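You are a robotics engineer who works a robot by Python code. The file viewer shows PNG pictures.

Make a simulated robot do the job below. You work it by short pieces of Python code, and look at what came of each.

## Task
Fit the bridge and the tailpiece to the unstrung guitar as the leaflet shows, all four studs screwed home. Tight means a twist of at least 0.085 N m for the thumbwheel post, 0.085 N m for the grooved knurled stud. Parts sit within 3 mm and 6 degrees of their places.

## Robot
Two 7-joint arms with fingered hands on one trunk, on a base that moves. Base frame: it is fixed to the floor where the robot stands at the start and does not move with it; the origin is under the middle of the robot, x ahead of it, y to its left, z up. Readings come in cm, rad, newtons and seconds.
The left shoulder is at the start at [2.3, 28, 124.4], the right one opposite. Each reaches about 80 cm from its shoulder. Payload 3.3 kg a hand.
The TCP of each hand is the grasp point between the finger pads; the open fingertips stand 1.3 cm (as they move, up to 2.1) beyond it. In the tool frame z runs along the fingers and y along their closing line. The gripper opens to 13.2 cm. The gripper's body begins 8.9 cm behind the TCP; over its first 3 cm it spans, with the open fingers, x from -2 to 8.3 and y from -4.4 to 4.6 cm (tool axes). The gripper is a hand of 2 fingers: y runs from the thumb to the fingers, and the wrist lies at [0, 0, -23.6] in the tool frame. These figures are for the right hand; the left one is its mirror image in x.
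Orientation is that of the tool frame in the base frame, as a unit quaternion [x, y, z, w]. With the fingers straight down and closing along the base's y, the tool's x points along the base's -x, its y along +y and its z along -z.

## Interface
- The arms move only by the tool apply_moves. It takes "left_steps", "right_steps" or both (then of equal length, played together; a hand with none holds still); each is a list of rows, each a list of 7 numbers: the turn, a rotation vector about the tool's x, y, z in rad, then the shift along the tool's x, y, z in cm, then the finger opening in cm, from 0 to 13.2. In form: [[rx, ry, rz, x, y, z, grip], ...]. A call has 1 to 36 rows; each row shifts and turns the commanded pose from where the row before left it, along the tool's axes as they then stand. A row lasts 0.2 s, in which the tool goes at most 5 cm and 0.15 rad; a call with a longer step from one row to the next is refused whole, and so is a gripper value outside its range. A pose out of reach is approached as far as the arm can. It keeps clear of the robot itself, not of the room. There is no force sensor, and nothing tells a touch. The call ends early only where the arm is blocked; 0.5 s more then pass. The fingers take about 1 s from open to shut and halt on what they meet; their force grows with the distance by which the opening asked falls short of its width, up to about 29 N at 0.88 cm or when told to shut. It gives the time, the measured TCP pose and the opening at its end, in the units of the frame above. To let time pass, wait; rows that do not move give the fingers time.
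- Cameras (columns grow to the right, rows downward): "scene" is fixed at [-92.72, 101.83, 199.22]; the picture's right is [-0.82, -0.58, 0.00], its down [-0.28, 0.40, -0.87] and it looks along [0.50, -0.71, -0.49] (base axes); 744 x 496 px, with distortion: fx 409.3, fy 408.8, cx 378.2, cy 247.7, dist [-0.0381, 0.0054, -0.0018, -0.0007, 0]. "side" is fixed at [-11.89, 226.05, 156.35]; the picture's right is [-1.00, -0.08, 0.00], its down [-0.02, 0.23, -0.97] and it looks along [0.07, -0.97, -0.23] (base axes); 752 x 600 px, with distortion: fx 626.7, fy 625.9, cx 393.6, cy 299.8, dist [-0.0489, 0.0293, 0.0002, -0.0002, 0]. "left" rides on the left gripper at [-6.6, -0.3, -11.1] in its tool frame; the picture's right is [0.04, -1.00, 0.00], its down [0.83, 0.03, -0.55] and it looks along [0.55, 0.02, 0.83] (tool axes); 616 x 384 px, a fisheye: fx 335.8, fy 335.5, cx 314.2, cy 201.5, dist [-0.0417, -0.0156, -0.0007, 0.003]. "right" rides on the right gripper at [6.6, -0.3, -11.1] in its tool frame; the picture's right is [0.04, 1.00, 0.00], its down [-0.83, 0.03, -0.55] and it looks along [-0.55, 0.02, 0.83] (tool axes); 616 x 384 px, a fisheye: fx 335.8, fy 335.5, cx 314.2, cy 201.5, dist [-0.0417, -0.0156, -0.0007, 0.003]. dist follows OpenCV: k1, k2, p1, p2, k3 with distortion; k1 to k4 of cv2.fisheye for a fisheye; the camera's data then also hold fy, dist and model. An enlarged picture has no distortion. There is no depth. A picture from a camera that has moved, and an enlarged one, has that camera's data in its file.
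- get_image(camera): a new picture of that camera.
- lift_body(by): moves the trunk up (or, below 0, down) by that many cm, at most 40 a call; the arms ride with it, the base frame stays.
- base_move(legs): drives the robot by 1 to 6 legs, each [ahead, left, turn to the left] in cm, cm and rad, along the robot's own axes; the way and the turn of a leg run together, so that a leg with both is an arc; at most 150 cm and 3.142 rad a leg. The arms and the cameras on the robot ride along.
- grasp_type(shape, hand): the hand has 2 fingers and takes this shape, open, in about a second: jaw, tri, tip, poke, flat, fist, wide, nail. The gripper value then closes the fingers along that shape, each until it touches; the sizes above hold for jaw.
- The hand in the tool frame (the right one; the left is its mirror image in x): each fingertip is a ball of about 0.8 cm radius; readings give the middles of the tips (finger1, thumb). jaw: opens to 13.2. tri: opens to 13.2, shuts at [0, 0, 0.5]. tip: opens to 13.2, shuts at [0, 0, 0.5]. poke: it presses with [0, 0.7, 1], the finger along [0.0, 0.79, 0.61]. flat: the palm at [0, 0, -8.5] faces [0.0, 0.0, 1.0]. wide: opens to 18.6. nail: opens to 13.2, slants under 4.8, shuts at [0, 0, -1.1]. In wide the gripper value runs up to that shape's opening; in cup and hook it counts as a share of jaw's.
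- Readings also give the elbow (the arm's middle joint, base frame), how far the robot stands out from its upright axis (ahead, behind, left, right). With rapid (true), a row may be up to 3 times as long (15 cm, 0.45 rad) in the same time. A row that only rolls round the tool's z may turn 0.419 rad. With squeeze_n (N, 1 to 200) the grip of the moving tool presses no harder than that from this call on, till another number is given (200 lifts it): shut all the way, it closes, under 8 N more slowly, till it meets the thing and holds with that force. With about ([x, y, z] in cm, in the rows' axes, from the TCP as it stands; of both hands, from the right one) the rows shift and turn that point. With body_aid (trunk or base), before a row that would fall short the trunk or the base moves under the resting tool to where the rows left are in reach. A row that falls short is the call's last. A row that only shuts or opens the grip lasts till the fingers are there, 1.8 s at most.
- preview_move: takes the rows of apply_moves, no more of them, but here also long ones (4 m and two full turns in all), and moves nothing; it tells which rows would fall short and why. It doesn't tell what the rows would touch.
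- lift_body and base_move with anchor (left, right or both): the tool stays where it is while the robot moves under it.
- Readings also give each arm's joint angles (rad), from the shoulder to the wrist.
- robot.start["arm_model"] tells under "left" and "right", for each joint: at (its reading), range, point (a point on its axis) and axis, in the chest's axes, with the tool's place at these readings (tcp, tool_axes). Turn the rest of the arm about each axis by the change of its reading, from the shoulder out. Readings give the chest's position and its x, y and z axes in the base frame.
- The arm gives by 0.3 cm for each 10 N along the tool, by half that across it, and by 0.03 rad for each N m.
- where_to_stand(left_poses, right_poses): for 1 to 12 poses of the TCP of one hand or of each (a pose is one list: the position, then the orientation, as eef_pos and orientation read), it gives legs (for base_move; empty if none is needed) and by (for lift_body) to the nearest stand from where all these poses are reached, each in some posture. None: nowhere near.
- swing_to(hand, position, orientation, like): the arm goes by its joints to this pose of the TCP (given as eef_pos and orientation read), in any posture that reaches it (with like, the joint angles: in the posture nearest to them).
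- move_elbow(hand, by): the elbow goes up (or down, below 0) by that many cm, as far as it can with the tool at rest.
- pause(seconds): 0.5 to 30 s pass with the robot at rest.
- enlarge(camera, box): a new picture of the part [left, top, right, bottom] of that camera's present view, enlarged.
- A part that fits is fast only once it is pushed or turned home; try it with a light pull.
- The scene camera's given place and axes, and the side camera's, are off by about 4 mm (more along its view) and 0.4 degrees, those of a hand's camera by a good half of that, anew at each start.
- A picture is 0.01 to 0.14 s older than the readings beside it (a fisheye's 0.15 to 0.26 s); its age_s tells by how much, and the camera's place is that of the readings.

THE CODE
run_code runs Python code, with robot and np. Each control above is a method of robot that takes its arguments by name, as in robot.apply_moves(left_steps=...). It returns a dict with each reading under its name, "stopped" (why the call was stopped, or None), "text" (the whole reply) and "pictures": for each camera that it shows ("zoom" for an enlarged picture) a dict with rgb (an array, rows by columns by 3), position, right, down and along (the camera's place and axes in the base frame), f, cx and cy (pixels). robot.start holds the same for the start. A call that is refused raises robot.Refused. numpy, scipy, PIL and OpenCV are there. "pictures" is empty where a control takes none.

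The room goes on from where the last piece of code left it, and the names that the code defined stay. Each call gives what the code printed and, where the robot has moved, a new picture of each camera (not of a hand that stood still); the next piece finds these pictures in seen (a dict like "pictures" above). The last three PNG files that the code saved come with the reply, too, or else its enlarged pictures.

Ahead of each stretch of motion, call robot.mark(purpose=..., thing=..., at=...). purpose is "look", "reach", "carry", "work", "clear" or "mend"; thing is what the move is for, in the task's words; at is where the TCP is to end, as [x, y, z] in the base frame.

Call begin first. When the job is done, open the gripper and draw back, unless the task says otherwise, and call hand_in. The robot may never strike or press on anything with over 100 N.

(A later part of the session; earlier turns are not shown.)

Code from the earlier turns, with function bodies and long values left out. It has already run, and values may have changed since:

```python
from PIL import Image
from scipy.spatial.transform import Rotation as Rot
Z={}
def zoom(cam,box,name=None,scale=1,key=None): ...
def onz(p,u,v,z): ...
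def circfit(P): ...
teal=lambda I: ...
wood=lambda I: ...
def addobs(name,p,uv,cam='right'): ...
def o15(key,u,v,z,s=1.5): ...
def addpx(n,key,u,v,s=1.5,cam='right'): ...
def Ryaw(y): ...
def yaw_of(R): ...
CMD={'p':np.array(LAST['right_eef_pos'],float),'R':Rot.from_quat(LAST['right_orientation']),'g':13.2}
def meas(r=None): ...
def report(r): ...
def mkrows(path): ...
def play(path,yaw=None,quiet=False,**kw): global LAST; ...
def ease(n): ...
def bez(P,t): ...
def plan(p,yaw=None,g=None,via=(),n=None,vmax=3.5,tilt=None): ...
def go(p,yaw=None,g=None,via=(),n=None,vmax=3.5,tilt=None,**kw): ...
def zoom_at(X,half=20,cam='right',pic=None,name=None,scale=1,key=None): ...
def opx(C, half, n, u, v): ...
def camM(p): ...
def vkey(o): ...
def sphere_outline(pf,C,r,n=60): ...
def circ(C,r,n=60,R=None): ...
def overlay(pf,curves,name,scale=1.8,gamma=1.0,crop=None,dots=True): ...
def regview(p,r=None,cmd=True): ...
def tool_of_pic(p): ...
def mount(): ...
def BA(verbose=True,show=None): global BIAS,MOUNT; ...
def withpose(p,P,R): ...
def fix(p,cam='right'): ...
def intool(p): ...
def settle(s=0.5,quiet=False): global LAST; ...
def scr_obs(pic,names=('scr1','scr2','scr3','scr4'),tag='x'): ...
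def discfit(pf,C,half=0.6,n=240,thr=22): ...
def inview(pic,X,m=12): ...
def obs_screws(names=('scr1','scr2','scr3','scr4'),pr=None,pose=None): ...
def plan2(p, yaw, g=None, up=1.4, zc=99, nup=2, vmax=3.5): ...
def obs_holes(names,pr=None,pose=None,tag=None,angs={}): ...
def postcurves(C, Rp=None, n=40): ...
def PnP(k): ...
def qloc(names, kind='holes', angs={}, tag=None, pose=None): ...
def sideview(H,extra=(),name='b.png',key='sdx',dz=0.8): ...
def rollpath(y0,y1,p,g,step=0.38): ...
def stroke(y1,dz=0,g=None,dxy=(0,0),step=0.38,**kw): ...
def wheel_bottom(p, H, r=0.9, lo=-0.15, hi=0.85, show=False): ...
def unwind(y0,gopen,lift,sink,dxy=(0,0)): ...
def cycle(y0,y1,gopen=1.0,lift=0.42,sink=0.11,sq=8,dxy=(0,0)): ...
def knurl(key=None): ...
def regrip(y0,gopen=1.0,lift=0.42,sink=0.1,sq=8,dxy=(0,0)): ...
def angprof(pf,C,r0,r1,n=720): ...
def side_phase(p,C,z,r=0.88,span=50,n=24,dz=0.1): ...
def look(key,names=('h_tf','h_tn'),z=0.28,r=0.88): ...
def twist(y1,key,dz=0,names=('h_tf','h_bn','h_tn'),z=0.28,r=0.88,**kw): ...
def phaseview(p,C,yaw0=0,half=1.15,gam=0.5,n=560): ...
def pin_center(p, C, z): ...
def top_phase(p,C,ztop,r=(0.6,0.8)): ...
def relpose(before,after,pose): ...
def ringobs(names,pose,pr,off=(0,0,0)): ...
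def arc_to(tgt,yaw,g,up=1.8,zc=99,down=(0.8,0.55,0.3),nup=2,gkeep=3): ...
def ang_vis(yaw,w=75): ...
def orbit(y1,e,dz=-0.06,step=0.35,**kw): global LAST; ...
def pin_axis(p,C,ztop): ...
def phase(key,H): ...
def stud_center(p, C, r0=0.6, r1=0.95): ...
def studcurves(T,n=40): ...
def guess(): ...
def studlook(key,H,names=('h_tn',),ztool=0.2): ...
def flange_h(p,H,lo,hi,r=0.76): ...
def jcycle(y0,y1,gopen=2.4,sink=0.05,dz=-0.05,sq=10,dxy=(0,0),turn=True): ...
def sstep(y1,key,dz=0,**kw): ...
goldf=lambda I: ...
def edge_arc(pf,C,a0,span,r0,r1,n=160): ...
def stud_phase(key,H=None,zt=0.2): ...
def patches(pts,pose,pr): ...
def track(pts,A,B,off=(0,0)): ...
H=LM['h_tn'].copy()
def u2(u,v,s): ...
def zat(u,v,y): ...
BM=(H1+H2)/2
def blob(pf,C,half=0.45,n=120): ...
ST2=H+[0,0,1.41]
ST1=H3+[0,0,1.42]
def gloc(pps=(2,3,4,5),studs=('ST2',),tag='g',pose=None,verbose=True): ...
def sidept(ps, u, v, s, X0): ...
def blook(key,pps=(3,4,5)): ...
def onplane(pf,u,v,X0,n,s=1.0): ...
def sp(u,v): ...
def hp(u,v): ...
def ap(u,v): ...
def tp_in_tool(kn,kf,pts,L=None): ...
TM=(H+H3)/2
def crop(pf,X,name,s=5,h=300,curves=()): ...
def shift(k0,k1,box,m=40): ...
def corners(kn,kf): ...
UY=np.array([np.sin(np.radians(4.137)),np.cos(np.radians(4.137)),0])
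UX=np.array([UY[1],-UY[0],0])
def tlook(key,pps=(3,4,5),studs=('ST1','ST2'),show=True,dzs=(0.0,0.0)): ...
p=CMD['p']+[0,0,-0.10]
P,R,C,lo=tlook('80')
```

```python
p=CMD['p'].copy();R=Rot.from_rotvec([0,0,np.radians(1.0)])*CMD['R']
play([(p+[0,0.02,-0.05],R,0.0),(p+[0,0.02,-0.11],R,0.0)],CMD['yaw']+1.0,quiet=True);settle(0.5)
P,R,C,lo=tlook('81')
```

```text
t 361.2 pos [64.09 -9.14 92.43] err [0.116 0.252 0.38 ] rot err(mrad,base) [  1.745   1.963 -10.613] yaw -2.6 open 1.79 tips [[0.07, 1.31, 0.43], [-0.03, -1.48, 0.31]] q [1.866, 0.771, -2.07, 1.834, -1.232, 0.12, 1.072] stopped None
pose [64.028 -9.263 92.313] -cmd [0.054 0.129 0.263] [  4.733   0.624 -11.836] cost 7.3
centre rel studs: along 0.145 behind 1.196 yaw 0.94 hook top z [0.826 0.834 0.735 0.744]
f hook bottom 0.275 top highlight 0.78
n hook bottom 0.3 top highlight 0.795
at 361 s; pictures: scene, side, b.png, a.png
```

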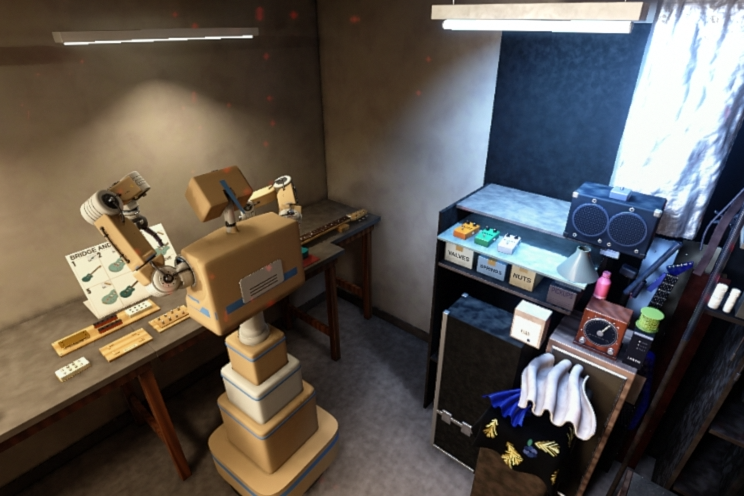

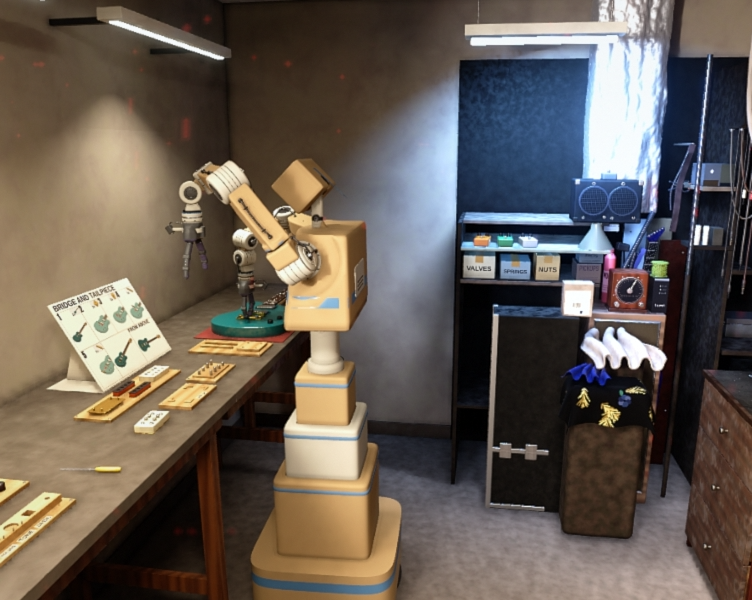

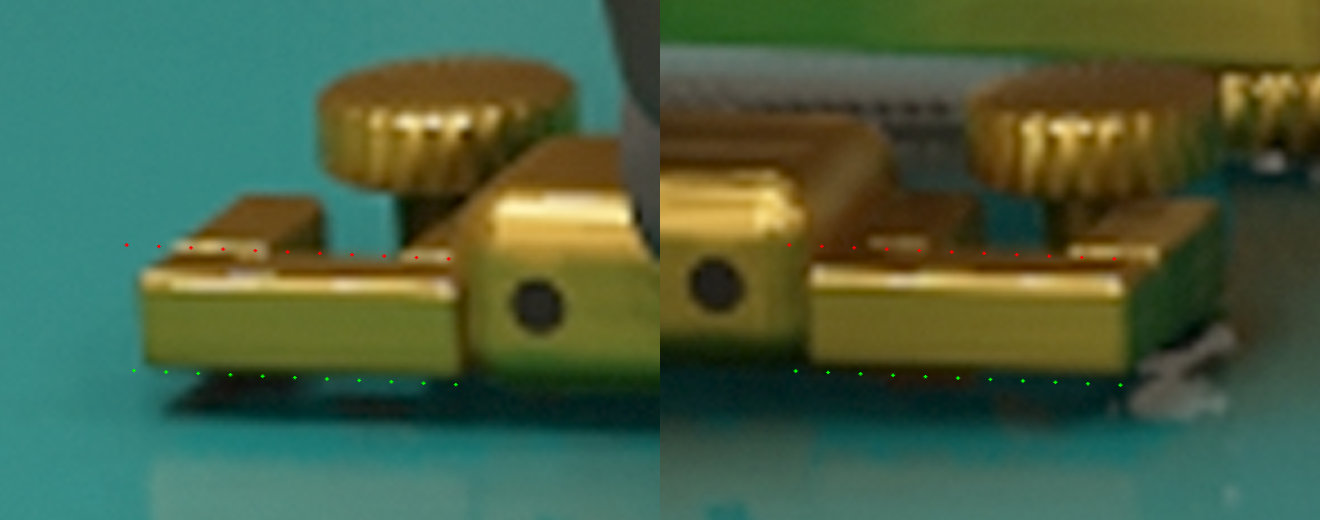

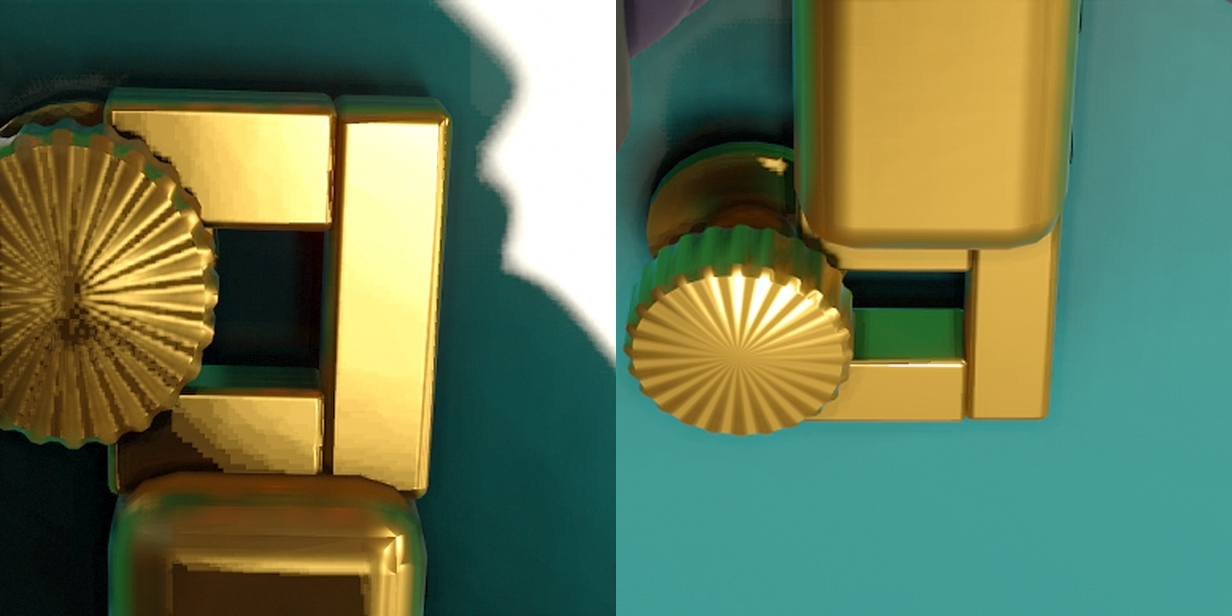

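```python
p=CMD['p'].copy();R=Rot.from_rotvec(0.004*UY)*Ryaw(-3.55)
path=[(p-d*UY-a*UX+[0,0,h],R,0.0) for d,a,h in [(0.15,0.06,0.12),(0.4,0.1,0.16),(0.68,0.1,0.16),(0.95,0.1,0.16),(1.16,0.1,0.16),(1.32,0.1,0.16)]]
play(path,-3.55,quiet=True);settle(0.5)
P,R,C,lo=tlook('82',pps=(4,5))
zoom('right',[150,0,480,330],key='r82',name='c.png',scale=1.6);
```

```text
t 363.2 pos [ 63.9  -10.33  92.42] err [0.121 0.372 0.21 ] rot err(mrad,base) [ 3.881  1.887 -8.09 ] yaw -3.5 open 1.79 tips [[0.07, 1.31, 0.43], [-0.03, -1.48, 0.31]] q [1.897, 0.803, -2.11, 1.847, -1.215, 0.129, 1.059] stopped None
pose [ 63.756 -10.37   92.324] -cmd [-0.023  0.332  0.114] [ 4.987  1.561 -9.155] cost 4.8
centre rel studs: along -0.044 behind 0.074 yaw 0.14 hook top z [0.822 0.831 0.762 0.771]
f hook bottom 0.035 top highlight 0.82
n hook bottom 0.325 top highlight 0.81
at 363 s; pictures: scene, right, side, b.png, a.png, c.png
```

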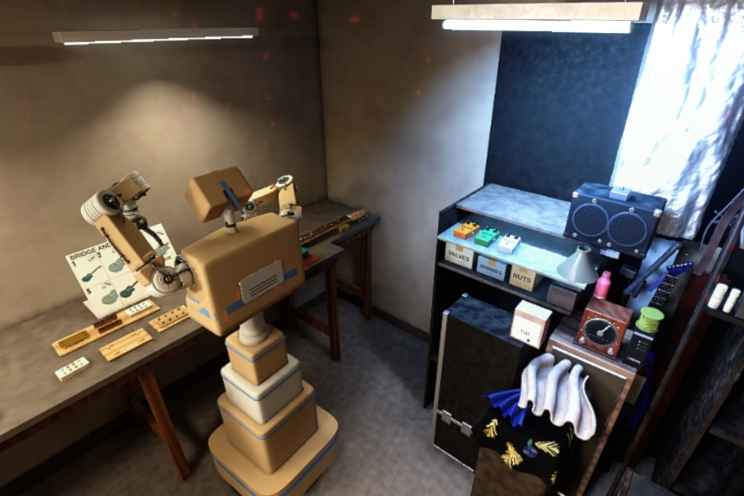

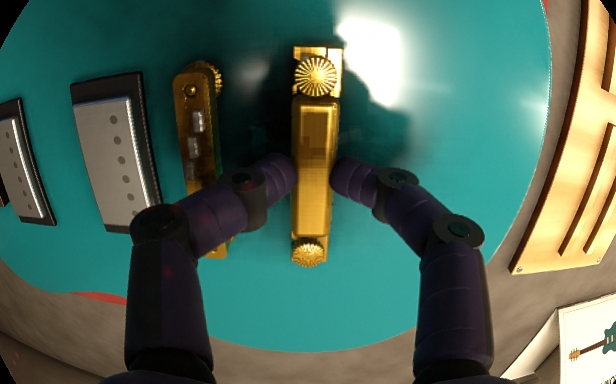

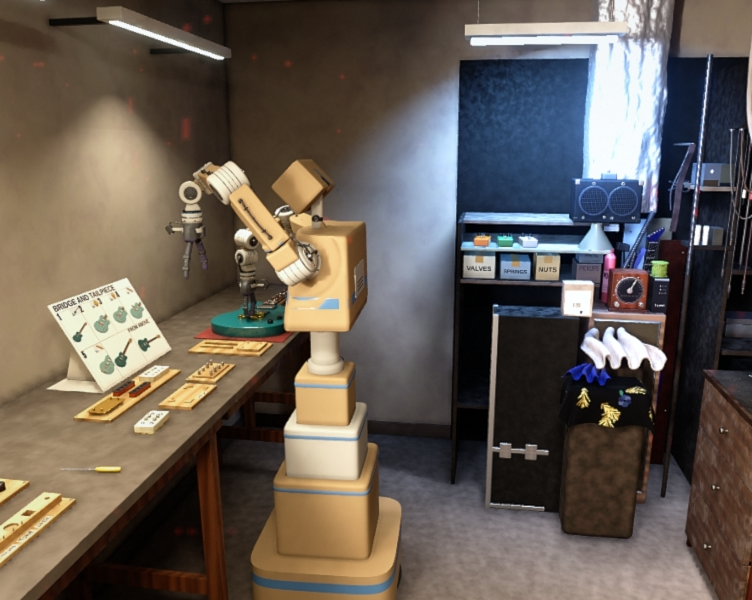

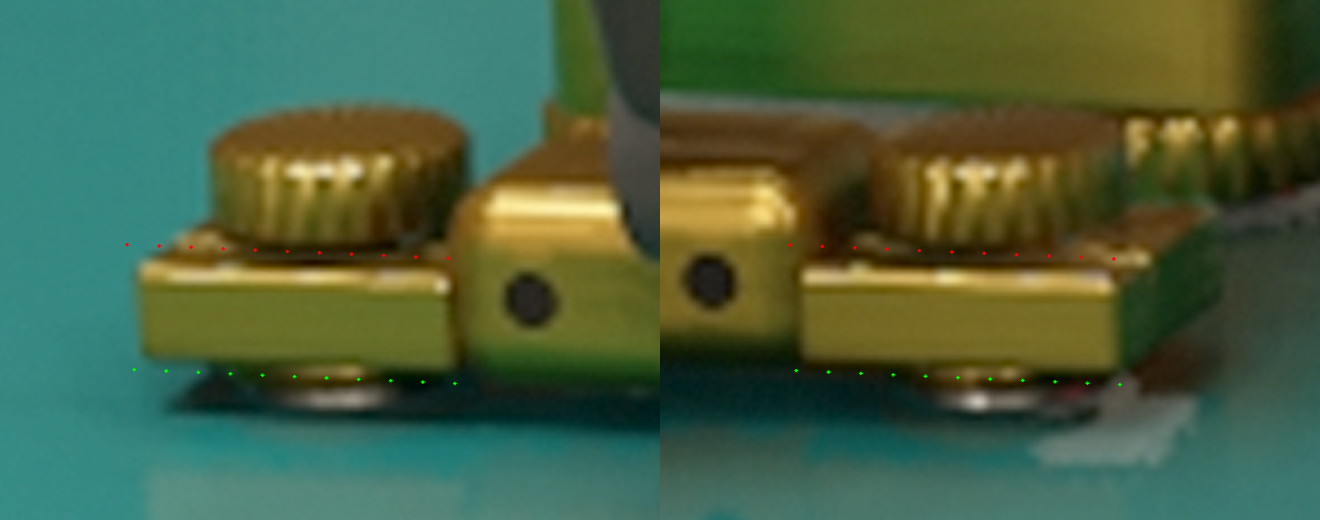

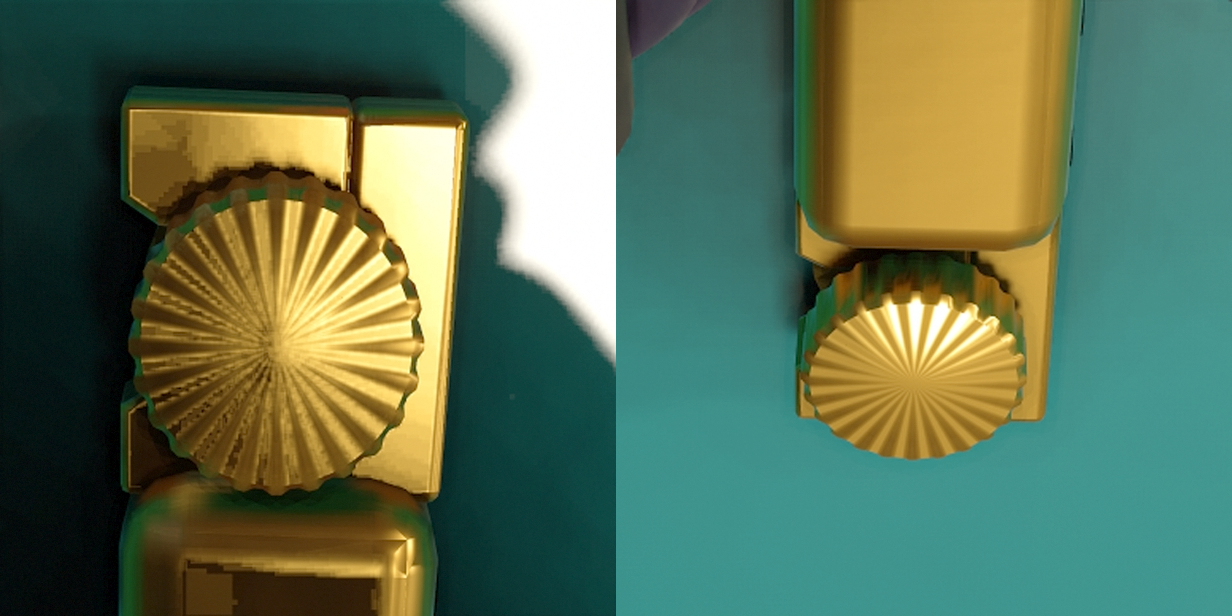

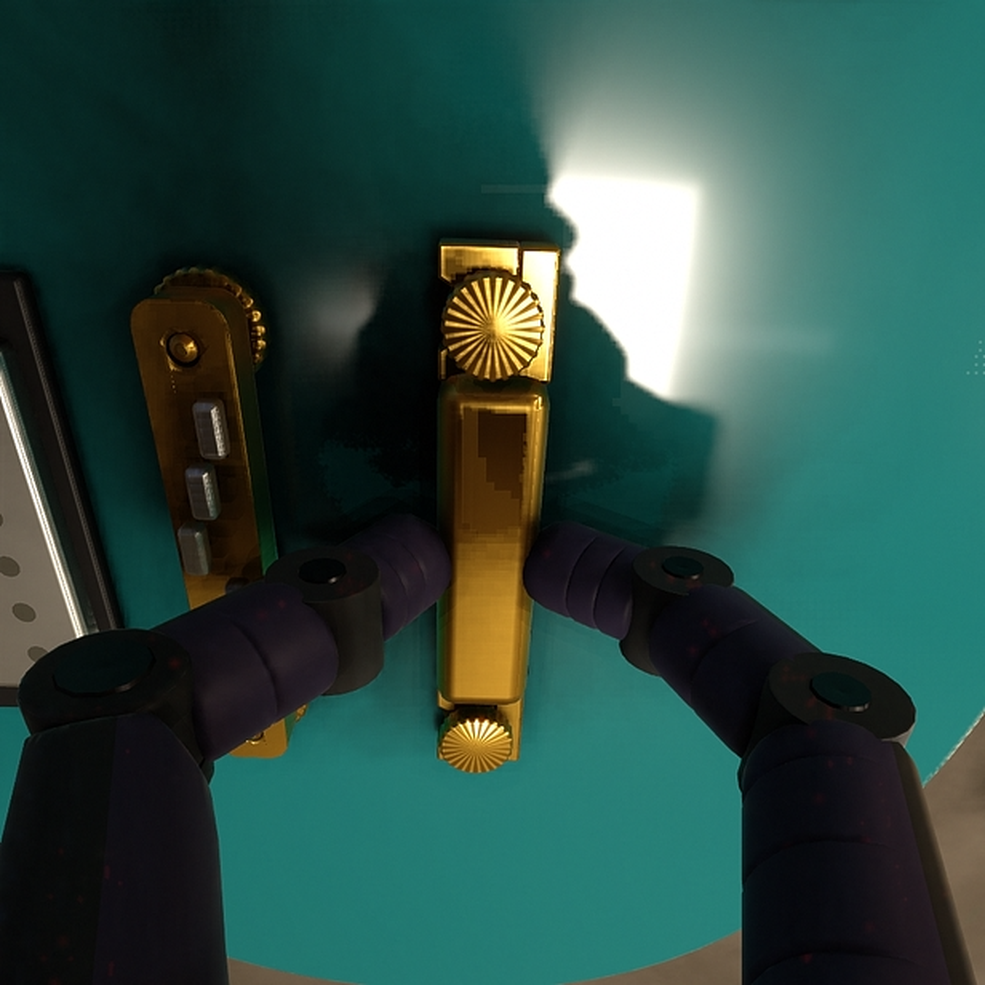

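```python
p=CMD['p'].copy();R=CMD['R']
end=np.array([60.0,-13.0,110.0])
robot.mark(purpose='clear',thing='tailpiece',at=[float(x) for x in end])
play([(p+0.04*UY,R,2.5)],quiet=True)
q=CMD['p']+0.09*UY
path=[(q+[0,0,0.5],R,2.5),(q+[0,0,1.5],R,2.5),(q+[0,0,3.0],R,2.5),(q+[0,0,5.0],R,3.5)]
a=path[-1][0]
for t,g in zip((0.2,0.45,0.68,0.86,0.96,1.0),(6,9,12,13.2,13.2,13.2)):
    path.append((bez([a,a+[0,0,6],end],t),R,g))
print(np.round([x[0] for x in path],1))
play(path,quiet=True,squeeze_n=200);settle(0.5)
zoom_at((TM+BM)/2+[0,0,1],95,'right',name='a.png',scale=1.7,key='r83')
zoom_at((TM+BM)/2+[0,0,0.9],22,'side',name='b.png',scale=1.7,key='sd83');
```

```text
[[ 63.8 -10.6  92.7]
 [ 63.8 -10.6  93.7]
 [ 63.8 -10.6  95.2]
 [ 63.8 -10.6  97.2]
 [ 63.6 -10.7  99.6]
 [ 63.  -11.1 102.8]
 [ 62.  -11.7 105.7]
 [ 61.  -12.4 108.1]
 [ 60.3 -12.8 109.5]
 [ 60.  -13.  110. ]]
t 366.9 pos [ 60.08 -12.75 110.19] err [0.08 0.25 0.19] rot err(mrad,base) [ 2.009  5.949 -6.086] yaw -3.5 open 13.1 tips [[0.1, 7.39, 0.5], [0.05, -7.45, 0.54]] q [2.564, 0.812, -2.288, 1.963, -1.405, 0.599, 1.016] stopped None
at 367 s; pictures: scene, right, side, a.png, b.png
```

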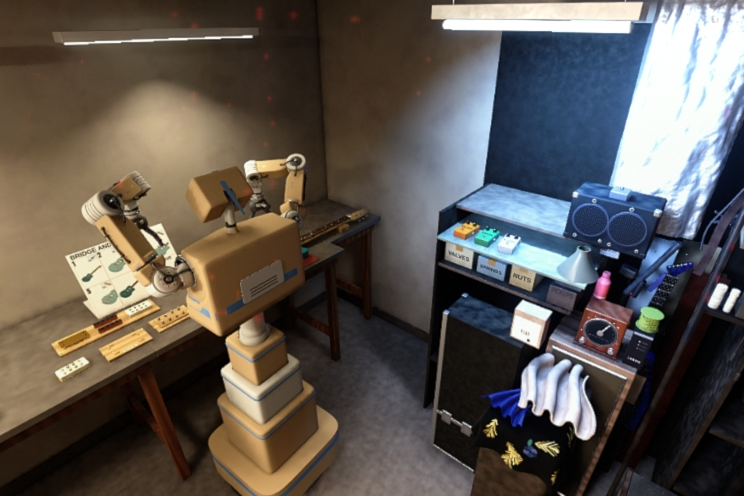

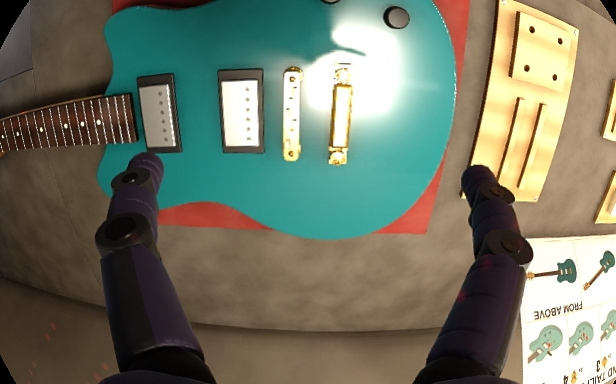

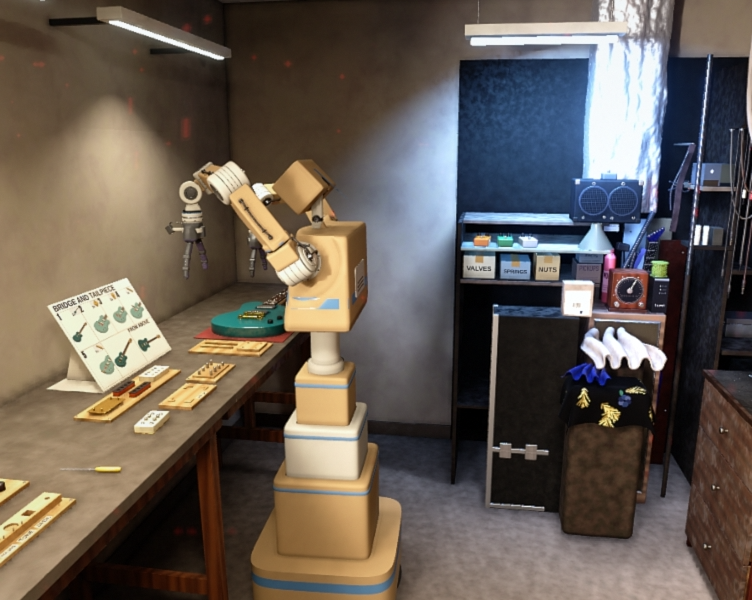

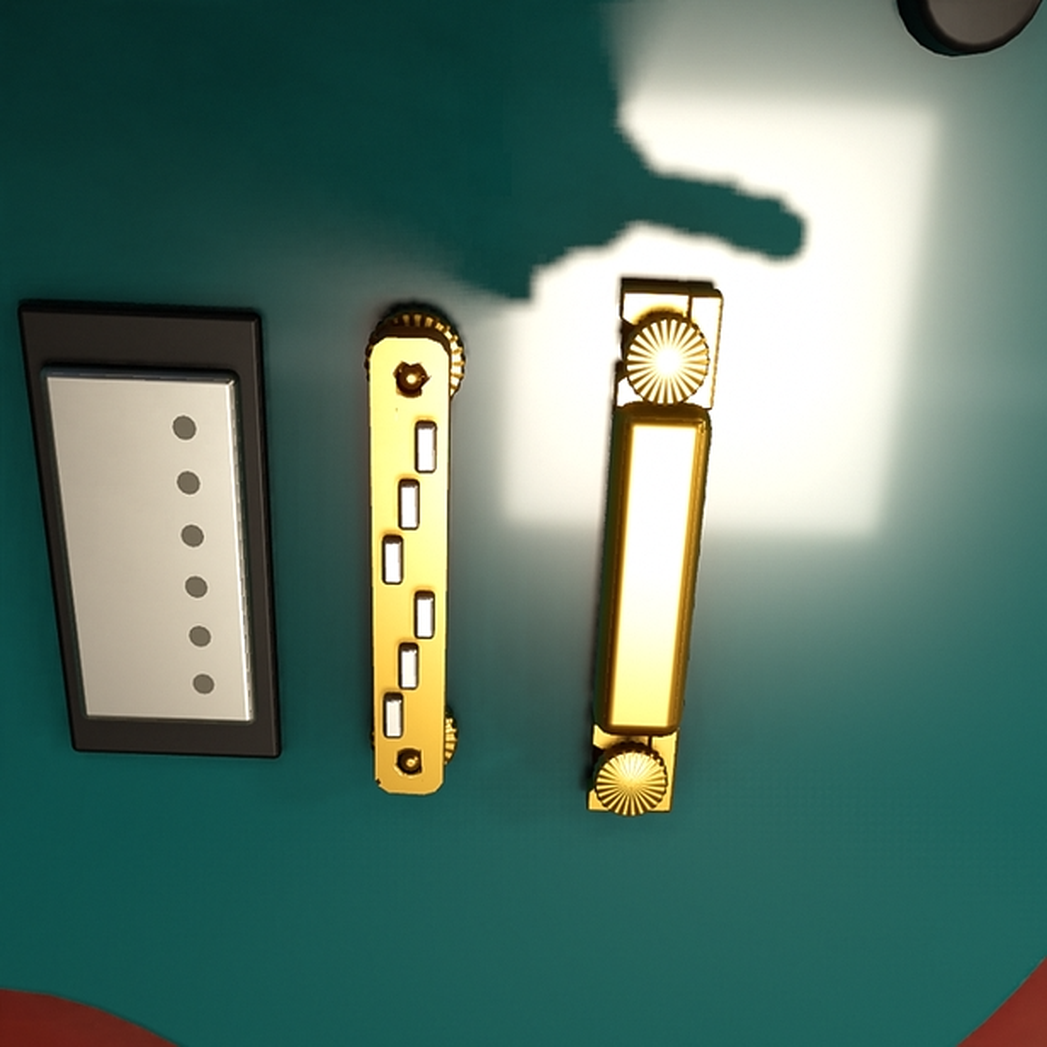

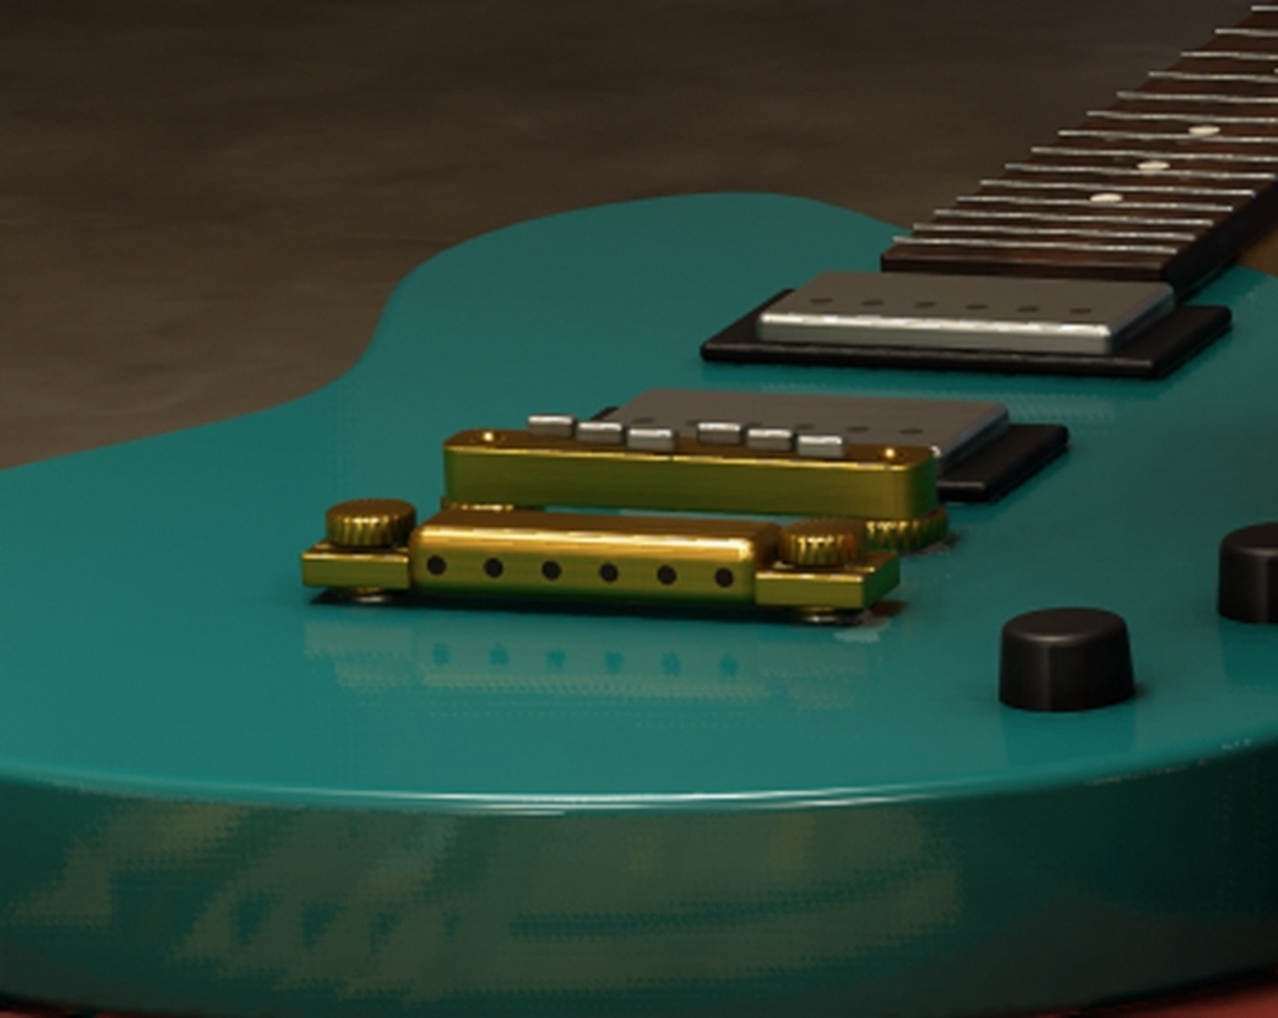

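```python
P,R=gloc(pps=(0,1,2,3,4,5),studs=(),verbose=False)
pr=robot.get_image(camera='right')['pictures']['right']
zoom_at((TM+BM)/2+[0,0,1],62,'right',pic=pr,key='r84');pf=fix(Z['r84'])
def rect(C,a,b,z):
    t=np.linspace(-1,1,24)[:,None];C=np.array([C[0],C[1],z])
    return np.vstack([C+t*a*UX+b*UY,C+t*a*UX-b*UY,C+t[::4]*b*UY+a*UX,C+t[::4]*b*UY-a*UX])
overlay(pf,[rect(TM,5.1,0.89,H[2]+0.86),rect(BM,4.42,0.71,H[2]+1.57),np.vstack([circ(ST1,0.75,24),circ(ST2,0.75,24)])],'a.png',1.8,0.8)
q=np.array([onz(fix(Z['r83']),*u2(u,v,1.7),H[2]+0.86) for u,v in [(622,290),(723,294),(587,810),(673,812)]])
c=q.mean(0);ua=q[2]+q[3]-q[0]-q[1];print('tailpiece: along',round((c-TM)@UX,2),'behind',round((c-TM)@UY,2),'deg',round(np.degrees(np.arctan2(ua[1],ua[0]))+4.137,2))
zoom('side',[40,270,180,400],name='b.png',scale=1.7)
pl=robot.get_image(camera='left')['pictures']['left'];Image.fromarray(pl['rgb']).resize((1232,768)).save('c.png')
```

```text
pose [ 59.992 -12.777 110.218] -cmd [-0.008  0.223  0.218] [-1.545  4.991 -6.947] cost 2.2
tailpiece: along -0.12 behind 0.09 deg 0.25
at 367 s; pictures: a.png, b.png, c.png
```

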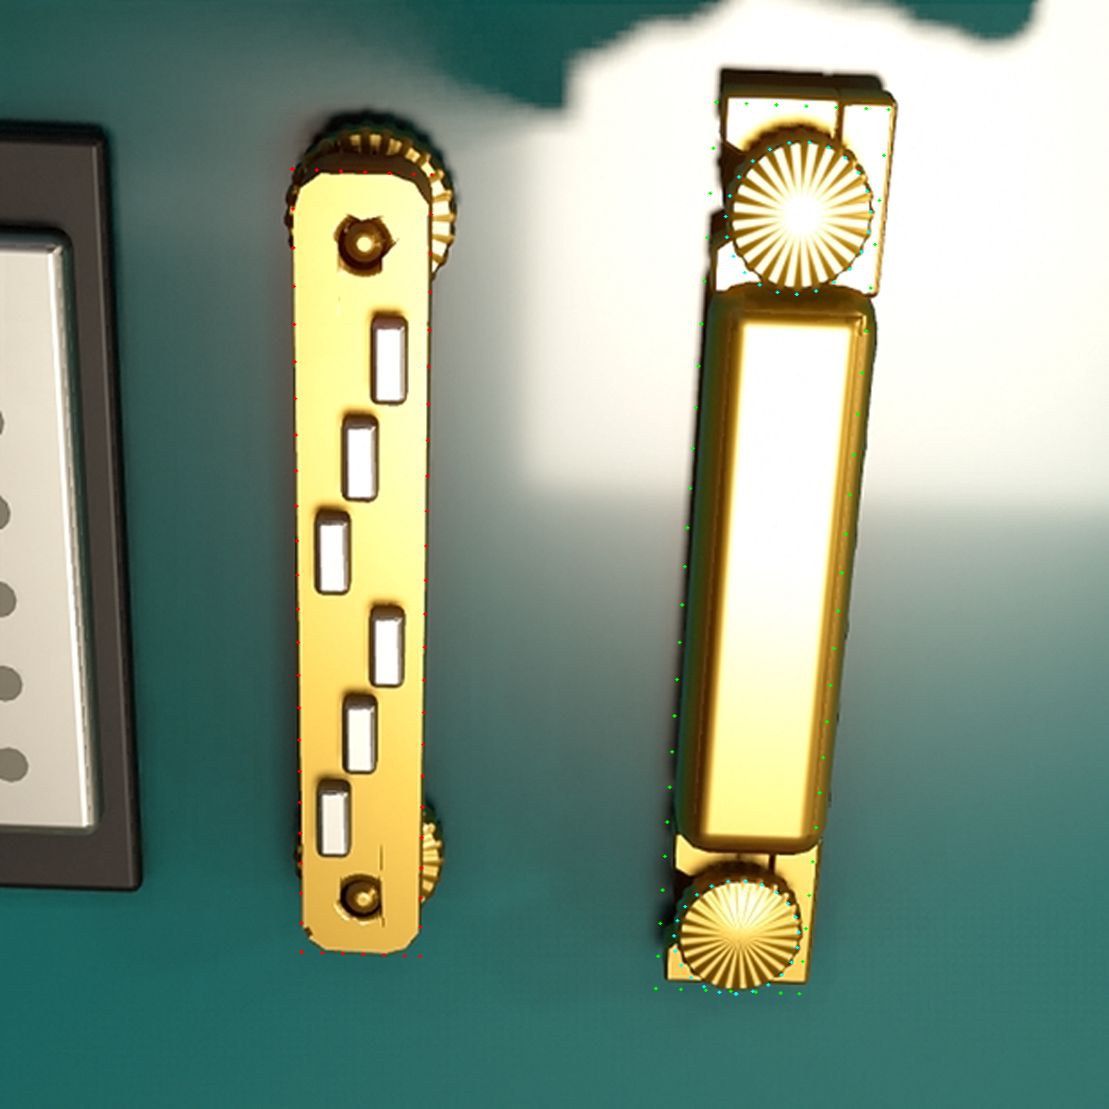

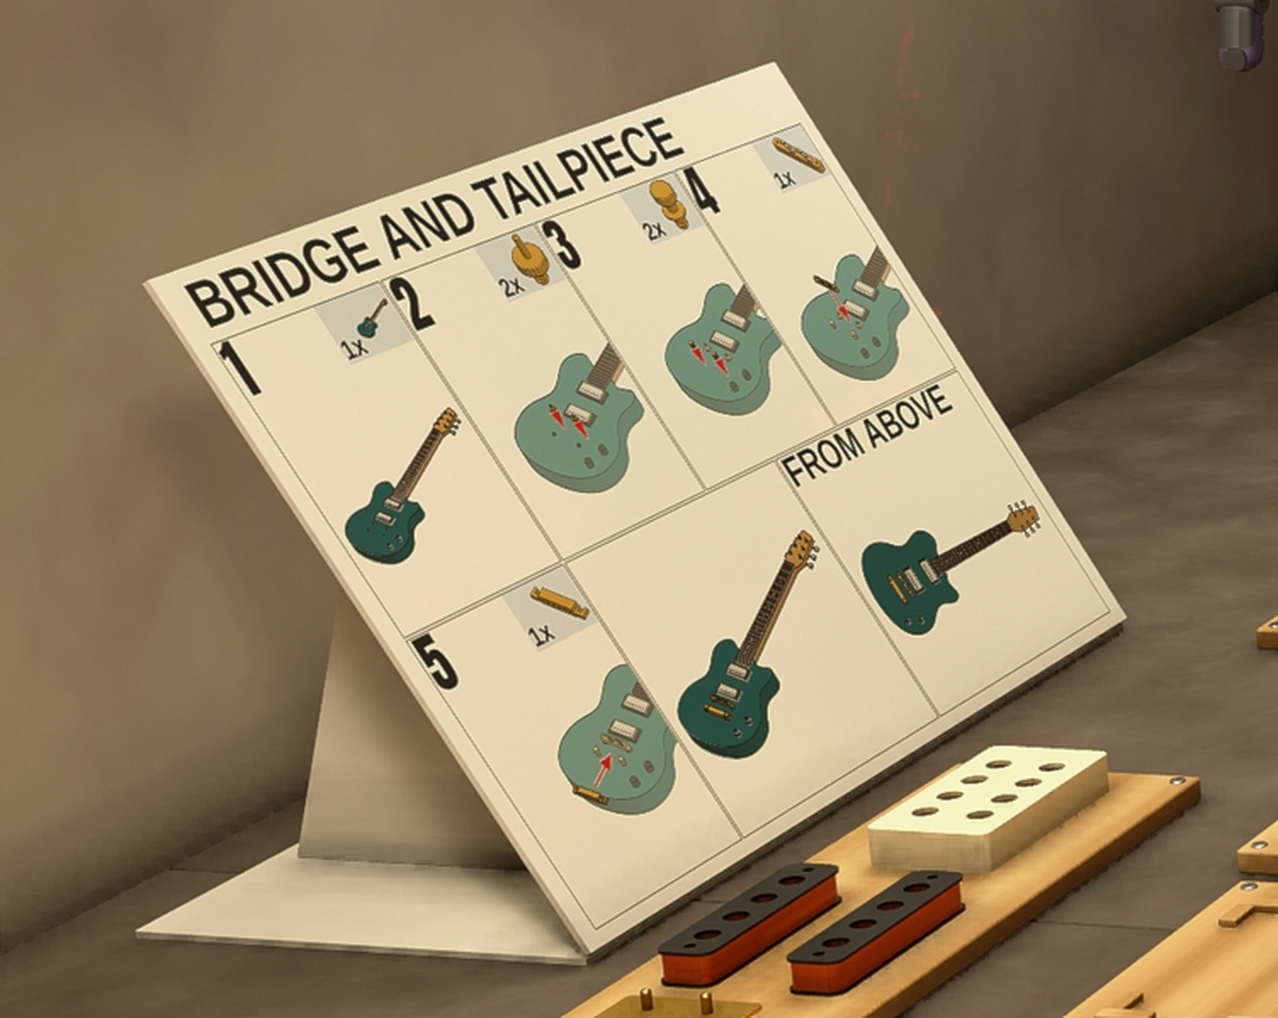

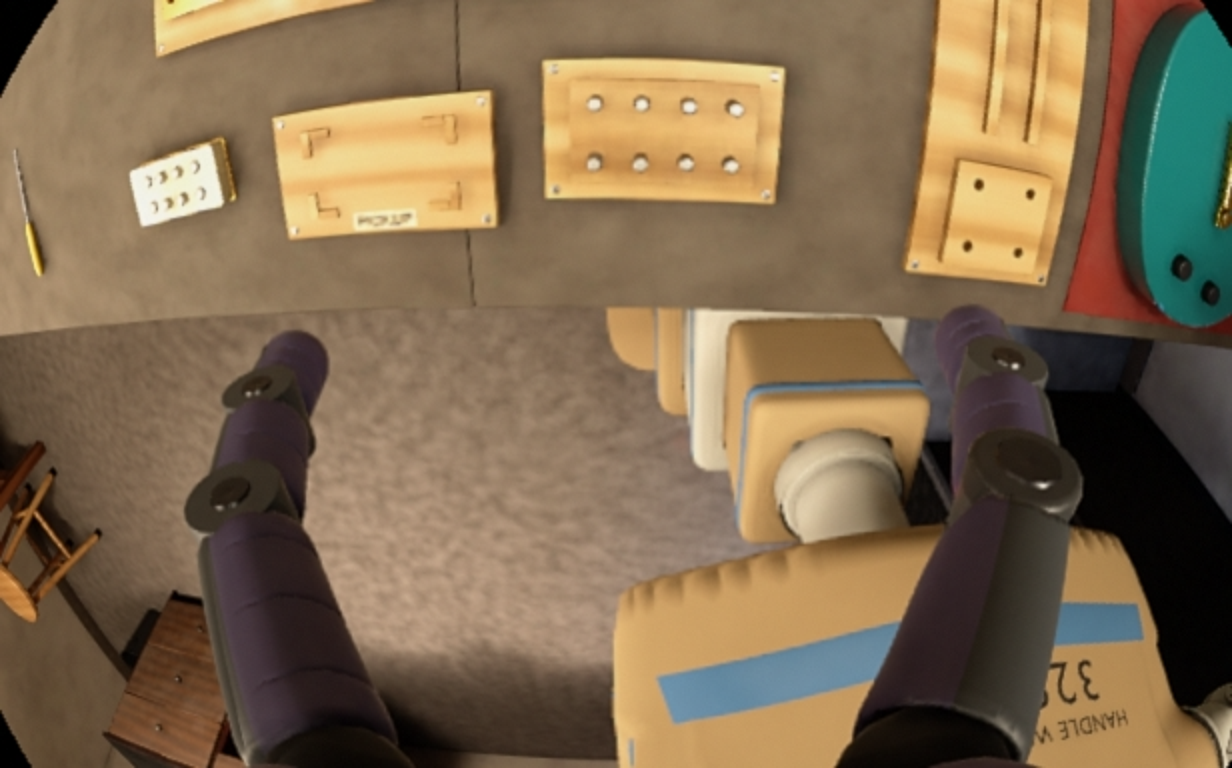

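Request:
hand_in()

```text
Handed in.
```

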